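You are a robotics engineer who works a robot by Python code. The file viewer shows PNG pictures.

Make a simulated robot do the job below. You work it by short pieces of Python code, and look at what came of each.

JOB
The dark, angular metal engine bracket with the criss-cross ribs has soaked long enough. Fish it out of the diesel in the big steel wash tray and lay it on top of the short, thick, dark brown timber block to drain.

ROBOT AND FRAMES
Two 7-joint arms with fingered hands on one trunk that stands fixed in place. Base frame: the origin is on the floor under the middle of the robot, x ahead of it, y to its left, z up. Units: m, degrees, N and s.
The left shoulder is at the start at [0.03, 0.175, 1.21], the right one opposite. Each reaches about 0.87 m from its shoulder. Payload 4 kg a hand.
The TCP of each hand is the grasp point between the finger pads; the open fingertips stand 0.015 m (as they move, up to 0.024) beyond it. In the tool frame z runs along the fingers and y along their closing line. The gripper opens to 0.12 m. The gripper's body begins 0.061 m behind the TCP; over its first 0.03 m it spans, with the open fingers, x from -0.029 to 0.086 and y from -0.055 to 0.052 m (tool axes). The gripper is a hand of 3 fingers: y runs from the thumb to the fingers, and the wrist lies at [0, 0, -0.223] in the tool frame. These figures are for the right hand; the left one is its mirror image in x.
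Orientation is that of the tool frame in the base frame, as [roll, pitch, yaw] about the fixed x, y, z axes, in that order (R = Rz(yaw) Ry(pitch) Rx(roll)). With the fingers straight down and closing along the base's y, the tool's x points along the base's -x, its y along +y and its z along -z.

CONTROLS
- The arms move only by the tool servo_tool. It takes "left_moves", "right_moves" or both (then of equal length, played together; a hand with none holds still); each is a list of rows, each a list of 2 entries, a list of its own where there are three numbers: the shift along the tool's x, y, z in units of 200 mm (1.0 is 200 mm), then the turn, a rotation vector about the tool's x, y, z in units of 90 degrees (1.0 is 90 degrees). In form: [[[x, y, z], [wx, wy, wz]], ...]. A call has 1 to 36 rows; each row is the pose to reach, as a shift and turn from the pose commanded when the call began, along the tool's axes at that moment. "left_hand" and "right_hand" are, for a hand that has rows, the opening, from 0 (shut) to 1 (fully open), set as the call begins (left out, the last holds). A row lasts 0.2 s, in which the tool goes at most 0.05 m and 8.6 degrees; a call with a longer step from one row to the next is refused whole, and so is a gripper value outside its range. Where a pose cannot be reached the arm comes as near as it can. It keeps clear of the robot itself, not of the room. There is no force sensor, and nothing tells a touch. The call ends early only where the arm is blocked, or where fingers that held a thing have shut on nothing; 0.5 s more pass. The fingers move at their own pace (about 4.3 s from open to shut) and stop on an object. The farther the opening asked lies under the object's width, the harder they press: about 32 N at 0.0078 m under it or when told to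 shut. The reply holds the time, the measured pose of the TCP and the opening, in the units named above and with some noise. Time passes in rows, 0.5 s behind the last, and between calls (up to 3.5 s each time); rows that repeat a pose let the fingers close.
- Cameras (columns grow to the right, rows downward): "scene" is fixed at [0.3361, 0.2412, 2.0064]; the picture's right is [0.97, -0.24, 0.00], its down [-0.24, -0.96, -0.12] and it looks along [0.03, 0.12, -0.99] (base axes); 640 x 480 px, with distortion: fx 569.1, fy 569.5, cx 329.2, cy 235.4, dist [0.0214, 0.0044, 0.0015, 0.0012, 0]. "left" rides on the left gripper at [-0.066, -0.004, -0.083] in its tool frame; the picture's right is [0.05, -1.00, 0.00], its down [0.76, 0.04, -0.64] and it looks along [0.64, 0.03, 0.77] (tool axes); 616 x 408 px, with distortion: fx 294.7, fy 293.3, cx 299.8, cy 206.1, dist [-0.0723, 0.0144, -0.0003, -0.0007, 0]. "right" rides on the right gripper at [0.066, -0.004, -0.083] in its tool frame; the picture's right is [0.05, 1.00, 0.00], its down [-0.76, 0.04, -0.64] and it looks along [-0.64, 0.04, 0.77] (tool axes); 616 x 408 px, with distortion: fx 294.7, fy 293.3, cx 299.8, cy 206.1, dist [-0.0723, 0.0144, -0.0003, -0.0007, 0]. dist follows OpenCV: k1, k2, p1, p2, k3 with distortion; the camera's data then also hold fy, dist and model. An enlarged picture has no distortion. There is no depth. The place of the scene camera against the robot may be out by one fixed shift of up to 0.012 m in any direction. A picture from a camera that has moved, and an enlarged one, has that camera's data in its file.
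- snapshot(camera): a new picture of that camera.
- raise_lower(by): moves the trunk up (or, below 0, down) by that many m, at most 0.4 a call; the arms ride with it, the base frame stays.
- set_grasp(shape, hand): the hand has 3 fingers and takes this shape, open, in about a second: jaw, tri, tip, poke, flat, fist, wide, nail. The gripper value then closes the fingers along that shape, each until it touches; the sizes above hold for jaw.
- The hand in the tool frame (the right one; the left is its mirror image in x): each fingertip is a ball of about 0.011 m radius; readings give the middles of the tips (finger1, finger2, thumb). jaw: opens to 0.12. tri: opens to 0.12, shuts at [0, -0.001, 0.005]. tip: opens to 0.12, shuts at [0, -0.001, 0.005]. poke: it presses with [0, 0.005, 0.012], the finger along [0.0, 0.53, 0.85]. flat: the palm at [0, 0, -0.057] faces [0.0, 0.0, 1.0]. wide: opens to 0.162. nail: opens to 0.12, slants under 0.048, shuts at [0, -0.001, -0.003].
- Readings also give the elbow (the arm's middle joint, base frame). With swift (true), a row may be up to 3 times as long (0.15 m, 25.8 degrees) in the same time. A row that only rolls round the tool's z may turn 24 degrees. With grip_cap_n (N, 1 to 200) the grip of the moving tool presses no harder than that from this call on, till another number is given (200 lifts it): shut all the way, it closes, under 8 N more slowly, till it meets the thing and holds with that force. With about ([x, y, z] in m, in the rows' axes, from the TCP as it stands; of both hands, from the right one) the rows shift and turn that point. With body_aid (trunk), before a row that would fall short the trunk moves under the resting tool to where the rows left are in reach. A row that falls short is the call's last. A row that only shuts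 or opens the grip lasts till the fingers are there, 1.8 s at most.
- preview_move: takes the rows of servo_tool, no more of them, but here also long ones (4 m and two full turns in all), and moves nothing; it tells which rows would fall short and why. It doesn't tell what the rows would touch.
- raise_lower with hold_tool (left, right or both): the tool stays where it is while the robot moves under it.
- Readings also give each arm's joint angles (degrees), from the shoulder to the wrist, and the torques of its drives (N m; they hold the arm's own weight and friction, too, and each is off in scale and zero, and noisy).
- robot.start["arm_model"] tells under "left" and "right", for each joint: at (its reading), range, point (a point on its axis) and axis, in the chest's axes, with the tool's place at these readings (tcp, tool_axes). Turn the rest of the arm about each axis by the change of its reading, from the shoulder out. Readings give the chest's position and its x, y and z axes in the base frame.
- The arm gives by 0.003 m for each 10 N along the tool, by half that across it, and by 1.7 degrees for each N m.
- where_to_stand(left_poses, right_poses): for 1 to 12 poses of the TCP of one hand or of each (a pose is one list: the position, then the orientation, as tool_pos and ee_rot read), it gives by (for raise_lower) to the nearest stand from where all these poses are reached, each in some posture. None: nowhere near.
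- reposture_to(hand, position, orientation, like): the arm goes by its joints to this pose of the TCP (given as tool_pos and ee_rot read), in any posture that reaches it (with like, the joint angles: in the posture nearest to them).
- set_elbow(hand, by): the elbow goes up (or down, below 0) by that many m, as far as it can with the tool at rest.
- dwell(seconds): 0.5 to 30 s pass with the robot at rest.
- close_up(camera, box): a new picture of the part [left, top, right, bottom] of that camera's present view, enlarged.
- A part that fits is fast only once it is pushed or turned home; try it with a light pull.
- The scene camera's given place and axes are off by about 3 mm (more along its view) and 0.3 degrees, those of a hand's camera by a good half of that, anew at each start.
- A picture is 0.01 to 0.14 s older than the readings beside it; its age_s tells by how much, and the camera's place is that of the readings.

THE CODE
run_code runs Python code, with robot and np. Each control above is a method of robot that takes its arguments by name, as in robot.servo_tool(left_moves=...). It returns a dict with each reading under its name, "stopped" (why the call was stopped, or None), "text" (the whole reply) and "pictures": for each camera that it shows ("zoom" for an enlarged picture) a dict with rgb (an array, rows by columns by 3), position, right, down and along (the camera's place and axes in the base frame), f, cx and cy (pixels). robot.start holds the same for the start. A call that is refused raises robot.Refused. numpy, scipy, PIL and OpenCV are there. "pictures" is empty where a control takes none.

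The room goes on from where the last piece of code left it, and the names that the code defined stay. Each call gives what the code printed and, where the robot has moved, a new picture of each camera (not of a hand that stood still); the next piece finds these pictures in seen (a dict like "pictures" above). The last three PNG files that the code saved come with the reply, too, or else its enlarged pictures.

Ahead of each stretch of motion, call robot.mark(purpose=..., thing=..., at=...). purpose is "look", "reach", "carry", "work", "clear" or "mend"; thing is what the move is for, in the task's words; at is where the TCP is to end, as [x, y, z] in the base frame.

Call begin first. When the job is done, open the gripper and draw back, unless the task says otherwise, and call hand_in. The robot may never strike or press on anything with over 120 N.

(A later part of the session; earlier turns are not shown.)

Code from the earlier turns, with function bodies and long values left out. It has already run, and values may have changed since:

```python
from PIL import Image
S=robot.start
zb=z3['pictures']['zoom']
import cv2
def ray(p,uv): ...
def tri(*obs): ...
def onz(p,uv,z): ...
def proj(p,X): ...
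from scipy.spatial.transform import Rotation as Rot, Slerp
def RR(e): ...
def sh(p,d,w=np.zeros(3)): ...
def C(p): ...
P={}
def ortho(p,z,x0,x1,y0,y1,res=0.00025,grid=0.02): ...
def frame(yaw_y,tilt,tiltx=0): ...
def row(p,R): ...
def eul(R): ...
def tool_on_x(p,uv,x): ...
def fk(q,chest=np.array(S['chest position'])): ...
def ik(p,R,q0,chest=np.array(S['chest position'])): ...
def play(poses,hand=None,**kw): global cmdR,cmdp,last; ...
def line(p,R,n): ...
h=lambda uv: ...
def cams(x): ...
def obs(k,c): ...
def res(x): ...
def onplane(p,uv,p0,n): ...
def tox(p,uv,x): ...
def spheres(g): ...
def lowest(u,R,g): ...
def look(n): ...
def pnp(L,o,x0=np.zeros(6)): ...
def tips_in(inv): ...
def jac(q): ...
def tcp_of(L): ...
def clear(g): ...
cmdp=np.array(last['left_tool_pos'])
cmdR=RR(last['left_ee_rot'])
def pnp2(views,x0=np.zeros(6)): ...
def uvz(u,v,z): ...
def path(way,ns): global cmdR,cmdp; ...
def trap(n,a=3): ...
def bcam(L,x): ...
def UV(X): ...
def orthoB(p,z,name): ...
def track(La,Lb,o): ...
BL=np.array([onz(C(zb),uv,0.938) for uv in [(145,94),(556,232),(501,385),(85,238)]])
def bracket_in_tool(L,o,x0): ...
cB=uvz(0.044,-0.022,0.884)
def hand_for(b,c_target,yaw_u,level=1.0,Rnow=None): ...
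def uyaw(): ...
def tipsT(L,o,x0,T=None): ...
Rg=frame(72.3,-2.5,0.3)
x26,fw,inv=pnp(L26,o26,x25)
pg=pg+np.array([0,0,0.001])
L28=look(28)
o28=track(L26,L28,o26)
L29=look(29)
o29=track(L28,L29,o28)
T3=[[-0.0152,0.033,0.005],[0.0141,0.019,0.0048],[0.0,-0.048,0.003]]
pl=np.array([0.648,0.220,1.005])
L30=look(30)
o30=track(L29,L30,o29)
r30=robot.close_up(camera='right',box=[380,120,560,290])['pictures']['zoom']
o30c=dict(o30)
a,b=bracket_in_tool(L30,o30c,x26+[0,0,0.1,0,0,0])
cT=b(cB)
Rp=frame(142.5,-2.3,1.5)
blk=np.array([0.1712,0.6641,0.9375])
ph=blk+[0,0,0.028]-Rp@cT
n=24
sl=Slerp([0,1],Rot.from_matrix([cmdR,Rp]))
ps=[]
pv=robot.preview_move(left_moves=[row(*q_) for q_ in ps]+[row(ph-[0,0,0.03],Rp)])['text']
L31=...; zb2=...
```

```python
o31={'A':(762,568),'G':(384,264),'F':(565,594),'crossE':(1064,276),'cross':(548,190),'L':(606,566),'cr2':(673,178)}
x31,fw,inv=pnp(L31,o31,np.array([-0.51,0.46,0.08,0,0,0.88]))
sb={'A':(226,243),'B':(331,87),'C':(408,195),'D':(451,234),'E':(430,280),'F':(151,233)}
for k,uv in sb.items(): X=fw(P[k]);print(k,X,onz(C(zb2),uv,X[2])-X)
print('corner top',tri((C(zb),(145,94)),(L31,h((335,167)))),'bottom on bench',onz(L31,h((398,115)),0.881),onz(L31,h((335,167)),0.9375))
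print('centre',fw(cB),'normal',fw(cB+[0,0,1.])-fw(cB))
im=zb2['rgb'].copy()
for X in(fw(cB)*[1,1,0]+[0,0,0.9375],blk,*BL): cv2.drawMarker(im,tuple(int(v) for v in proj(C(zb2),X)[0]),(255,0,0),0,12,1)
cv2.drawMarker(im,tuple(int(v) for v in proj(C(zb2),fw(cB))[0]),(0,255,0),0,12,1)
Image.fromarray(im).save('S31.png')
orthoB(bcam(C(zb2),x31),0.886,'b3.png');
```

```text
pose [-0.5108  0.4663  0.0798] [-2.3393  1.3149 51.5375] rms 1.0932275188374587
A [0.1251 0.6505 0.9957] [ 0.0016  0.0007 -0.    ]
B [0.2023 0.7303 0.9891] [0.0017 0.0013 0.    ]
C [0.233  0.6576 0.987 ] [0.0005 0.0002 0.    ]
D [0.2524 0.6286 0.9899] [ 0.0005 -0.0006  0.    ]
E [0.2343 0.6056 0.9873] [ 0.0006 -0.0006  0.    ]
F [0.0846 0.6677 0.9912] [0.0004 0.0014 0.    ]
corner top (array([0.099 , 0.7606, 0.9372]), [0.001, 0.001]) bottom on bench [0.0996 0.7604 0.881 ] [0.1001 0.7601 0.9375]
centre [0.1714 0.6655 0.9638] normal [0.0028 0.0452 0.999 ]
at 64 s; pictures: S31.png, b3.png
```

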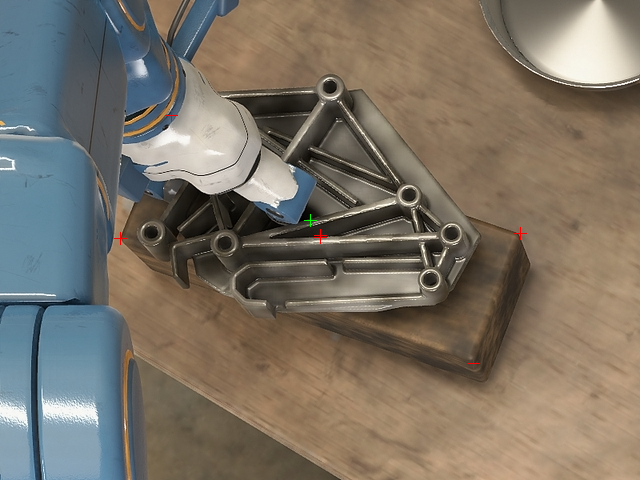

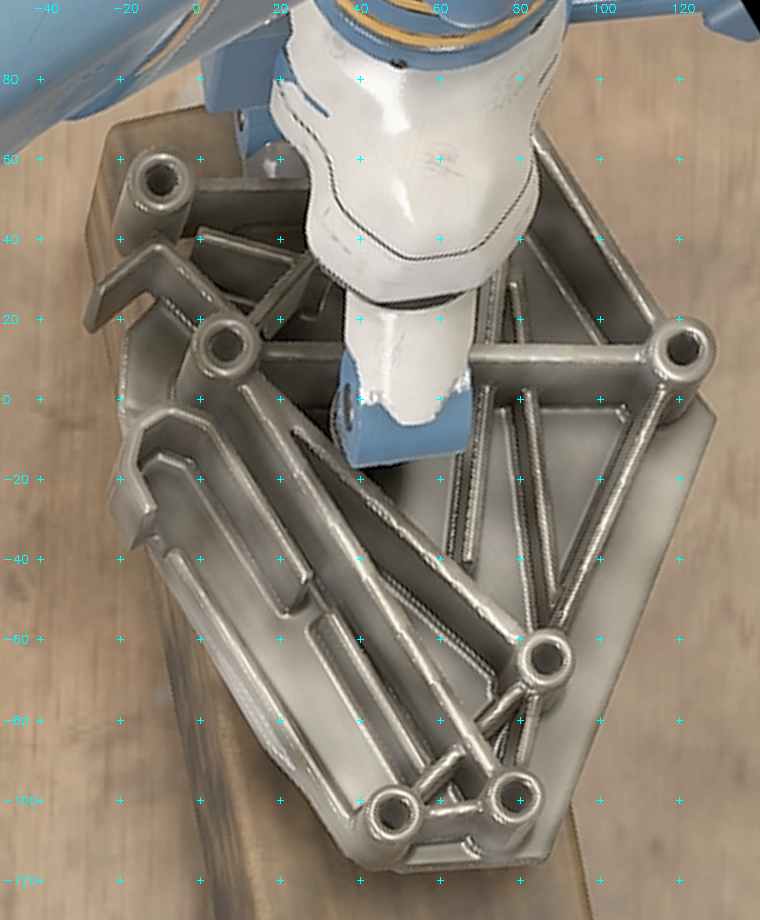

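```python
Rp2=frame(142.5,-3.0,1.5)
pp=blk-Rp2@cT;pp[2]=0.957
robot.mark(purpose='carry',thing='engine bracket',at=pp.tolist())
play(line(pp,Rp2,7));L32=look(32);o32=track(L31,L32,o31)
```

```text
stopped None t 66.0
cmd [0.1242 0.6999 0.957 ] [-178.4979    2.999  -127.4214]
left_tool_pos [0.1255, 0.7009, 0.9613]
left_ee_rot [-178.3, 3.1, -127.6]
left_finger_gap 0.0493
left_fingertips [[-0.015, 0.0336, 0.0046], [0.0156, 0.0186, 0.0045], [0.0006, -0.048, 0.0032]]
left_joint angles [62.6, 36.0, -27.7, 83.0, 23.8, 44.2, 45.0]
left_joint torques [-1.72, -13.46, -1.25, -2.96, 0.36, 0.25, -0.03]
left_elbow [0.1179, 0.4552, 1.3726]
chest position [0.0002, -0.0001, 1.2099]
{'A': [0.9, 1.1], 'G': [-1.4, 2.7], 'F': [0.7, 1.3], 'crossE': [1.6, -0.4], 'cross': [-1.0, 1.6], 'L': [0.9, 1.1], 'cr2': [-1.1, 1.2]}
at 66 s; pictures: scene, left, L32.png
```

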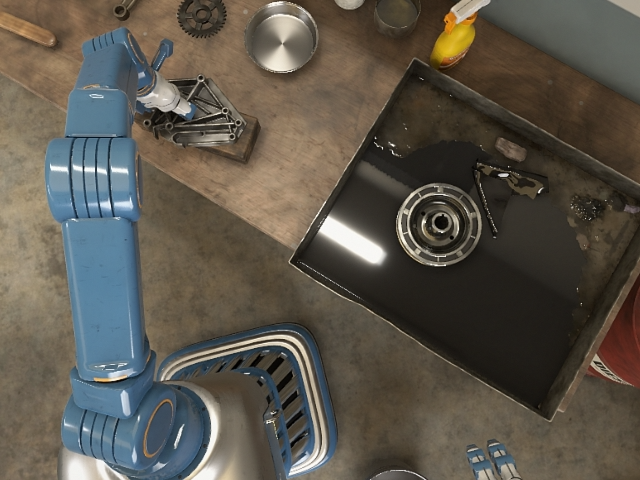

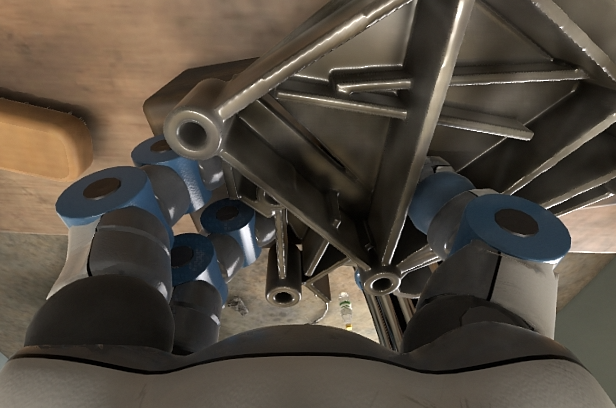

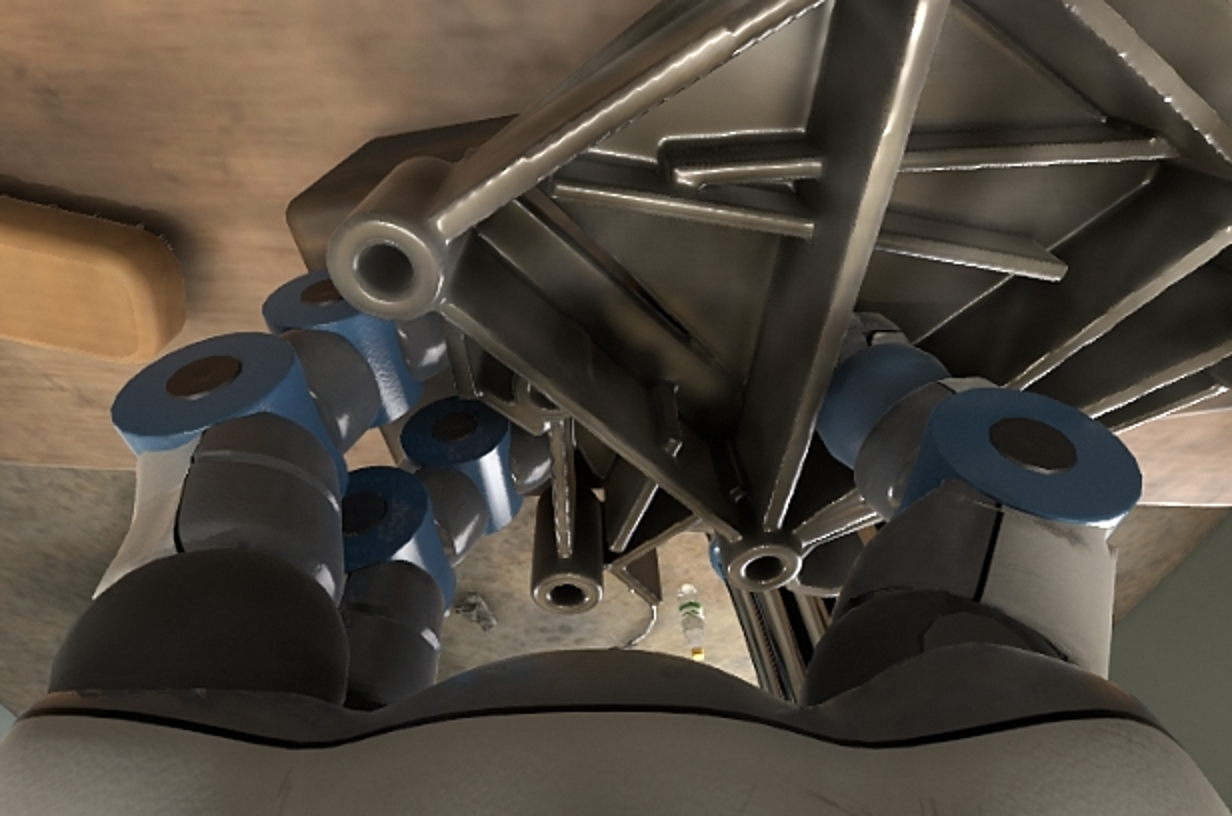

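```python
pr=pp+np.array([0.0005,0.0005,0.0035])
robot.mark(purpose='clear',thing='engine bracket',at=pr.tolist())
play([(pr,Rp2)]*5,hand=0.69);L33=look(33);o33=track(L32,L33,o32)
```

```text
stopped None t 67.4
cmd [0.1247 0.7004 0.9605] [-178.4979    2.999  -127.4214]
left_tool_pos [0.1254, 0.7007, 0.9608]
left_ee_rot [-178.7, 2.9, -127.2]
left_finger_gap 0.0966
left_fingertips [[-0.015, 0.0514, 0.0056], [0.0155, 0.0505, 0.0051], [0.0006, -0.0702, 0.0024]]
left_joint angles [62.2, 36.3, -28.1, 82.7, 23.4, 44.3, 45.8]
left_joint torques [-2.25, -15.66, -1.76, -3.71, 0.14, 0.22, -0.03]
left_elbow [0.119, 0.4518, 1.3723]
chest position [0.0002, 0.0004, 1.2098]
{'A': [-11.4, 11.8], 'G': [92.6, -45.7], 'F': [34.0, 20.8], 'crossE': [20.9, 8.5], 'cross': [-130.1, 42.4], 'L': [32.2, 21.5], 'cr2': [69.1, -55.8]}
at 68 s; pictures: scene, left, L33.png
```

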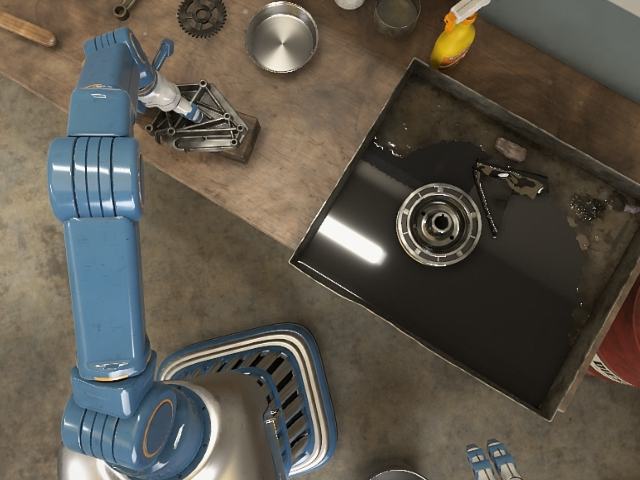

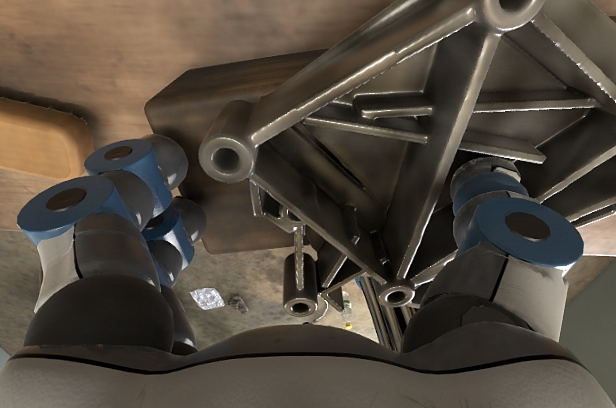

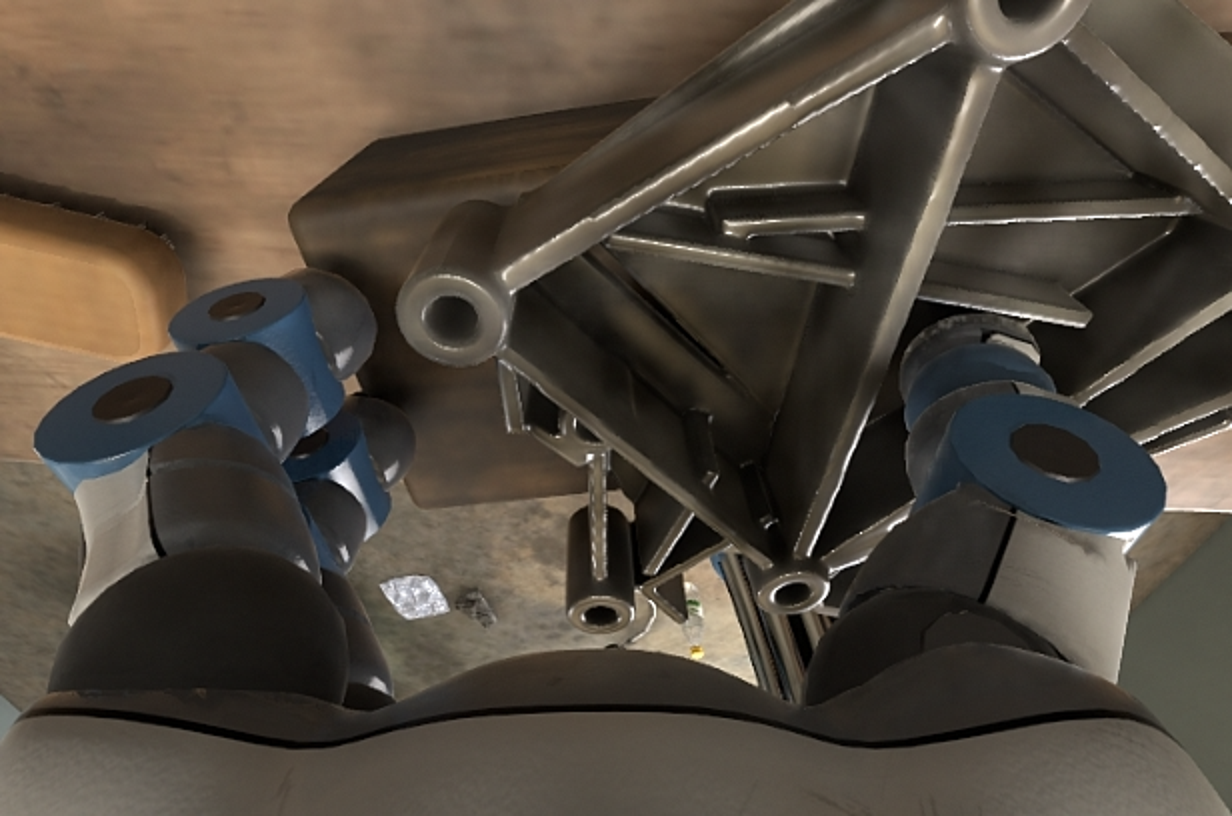

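```python
o33={'A':(793,592),'G':(450,321),'F':(601,613),'crossE':(1088,322),'cross':(606,243),'L':(637,588),'cr2':(723,228)}
x33,fw,inv=pnp(L33,o33,x31);tipsT(L33,o33,x33)
ax=np.array([np.cos(np.radians(146.8)),np.sin(np.radians(146.8)),0]);nx=np.array([ax[1],-ax[0],0])
c=fw(cB);print(c,'along',(c-blk)@ax,'across',(c-blk)@nx,nx,uyaw())
zb3=robot.close_up(camera='scene',box=[100,45,290,195])['pictures']['zoom']
```

```text
pose [-0.5085  0.4543  0.0531] [-0.3758 -0.3668 51.1045] rms 1.1332205047119575
[53.1 98.  11.3]
[22.9 93.3 12.2]
[ 52.4 -24.6   7.1]
[0.174  0.6546 0.9371] along -0.007492580935700399 across -0.006410982171986563 [0.5476 0.8368 0.    ] 45.55332835465458
at 69 s; pictures: 165_zoom.png
```

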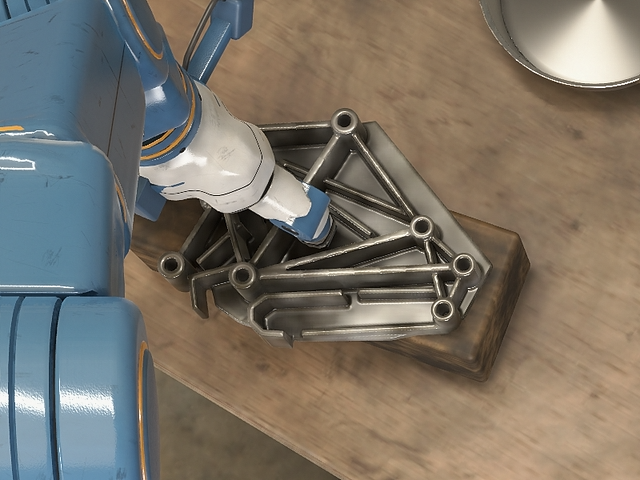

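```python
p1=cmdp+cmdR[:,1]*0.005+[0,0,0.04]
p2=p1+np.array([0.0,-0.07,0.11])
robot.mark(purpose='clear',thing='engine bracket',at=p2.tolist())
ps=[(cmdp+cmdR[:,1]*0.005*a_+[0,0,0.04*w],cmdR) for a_,w in zip([0.4,0.8,1,1],[0.08,0.28,0.6,1])]
play(ps)
play(line(p2,cmdR,7),hand=1.0)
zb4=robot.close_up(camera='scene',box=[100,45,290,195])['pictures']['zoom']
```

```text
stopped None t 70.0
cmd [0.1207 0.7034 1.0004] [-178.4979    2.999  -127.4214]
left_tool_pos [0.1208, 0.7048, 1.0012]
left_ee_rot [-178.7, 2.9, -127.5]
left_finger_gap 0.084
left_fingertips [[-0.015, 0.0514, 0.0056], [0.0152, 0.0522, 0.0052], [0.0003, -0.0542, 0.0033]]
left_joint angles [60.8, 32.1, -29.9, 82.2, 21.3, 48.7, 46.9]
left_joint torques [-1.35, -14.4, -2.12, -5.06, 0.21, 0.06, -0.02]
left_elbow [0.1153, 0.4371, 1.3979]
chest position [0.0002, 0.0004, 1.2098]
stopped None t 71.8
cmd [0.1207 0.6334 1.1104] [-178.4979    2.999  -127.4214]
left_tool_pos [0.1215, 0.6344, 1.1107]
left_ee_rot [-178.7, 2.9, -127.5]
left_finger_gap 0.1193
left_fingertips [[-0.0154, 0.0712, 0.0047], [0.0154, 0.0713, 0.0061], [0.0001, -0.0722, 0.0028]]
left_joint angles [47.0, 10.7, -35.9, 97.5, 7.3, 52.2, 57.4]
left_joint torques [-1.62, -10.34, -0.61, -5.45, 0.18, -0.02, 0.08]
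left_elbow [0.0771, 0.3598, 1.4872]
chest position [0.0001, 0.0002, 1.2098]
at 72 s; pictures: scene, left, 168_zoom.png
```

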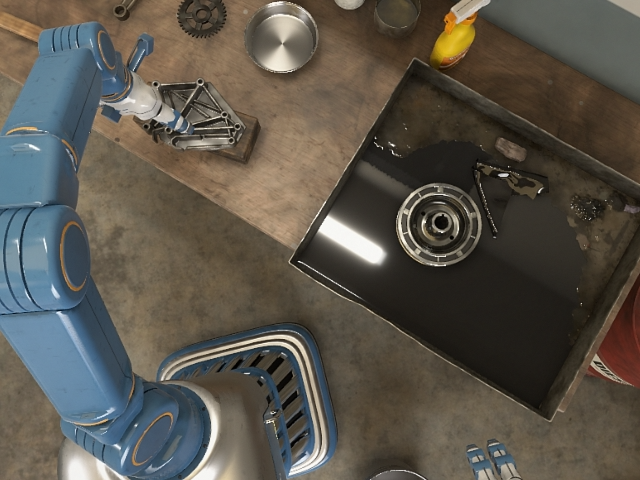

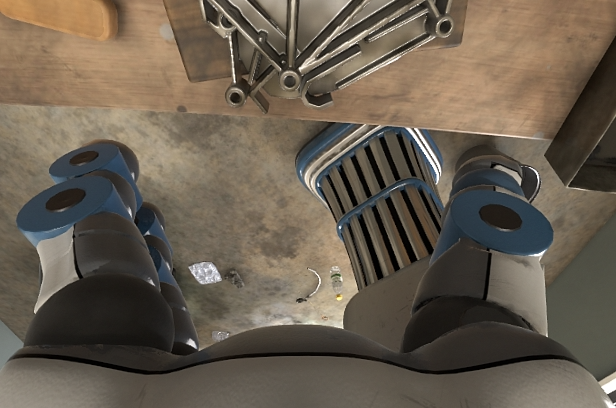

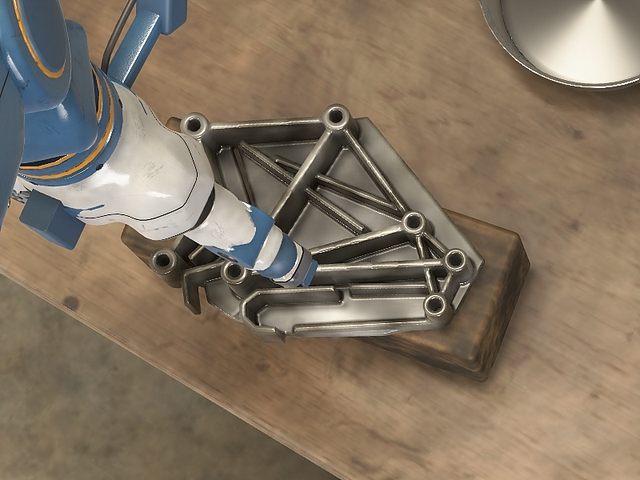

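```python
robot.dwell(seconds=1.0)
zb5=robot.close_up(camera='scene',box=[100,45,290,195])['pictures']['zoom']
sb={'G':(194,124),'B':(336,115),'C':(412,221),'D':(455,259),'E':(435,305),'F':(163,260)}
g=lambda p:cv2.cvtColor(p['rgb'],cv2.COLOR_RGB2GRAY)
p0=np.array(list(sb.values()),np.float32);print(cv2.calcOpticalFlowPyrLK(g(zb4),g(zb5),p0,None)[0]-p0)
Lf=robot.snapshot(camera='left')['pictures']['left']
xf,fw,inv=pnp2([(C(zb5),{k:(2*u+.5,2*v+.5) for k,(u,v) in sb.items()}),(Lf,{'A':(581,161),'F':(471,193),'E':(889,55)})],x33)
c=fw(cB);print(c,'along',(c-blk)@ax,'across',(c-blk)@nx)
sf=robot.snapshot(camera='scene')['pictures']['scene']
Image.fromarray(np.hstack([S['pictures']['scene']['rgb'],sf['rgb']])).save('cmp.png')
```

```text
[[ 0.0123 -0.0172]
 [ 0.0016 -0.0008]
 [ 0.0002  0.0017]
 [ 0.0007  0.0018]
 [ 0.0014 -0.0005]
 [ 0.0069  0.0011]]
pose [-0.5133  0.4597  0.0552] [ 0.7666 -1.6564 50.9839] rms mm 0.690159124983293
[0.1695 0.6607 0.9393] along -0.00042327400501401445 across -0.0038086546276837508
at 73 s; pictures: scene, cmp.png
```

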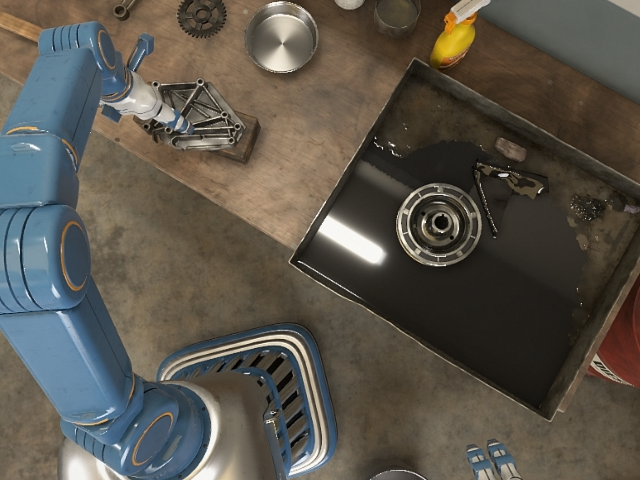

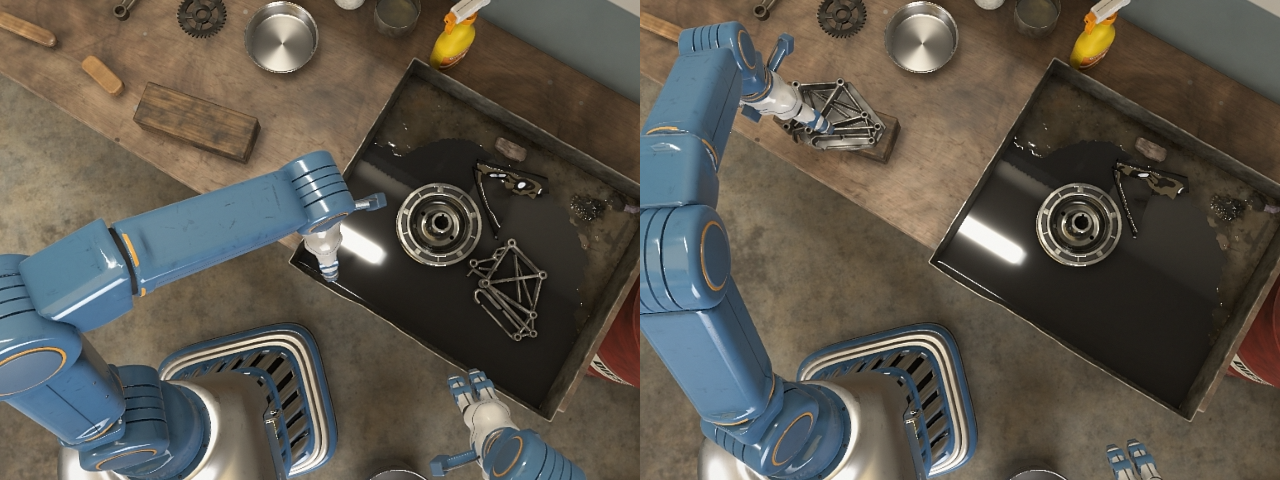

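Request:
hand_in()

```text
Handed in.
```

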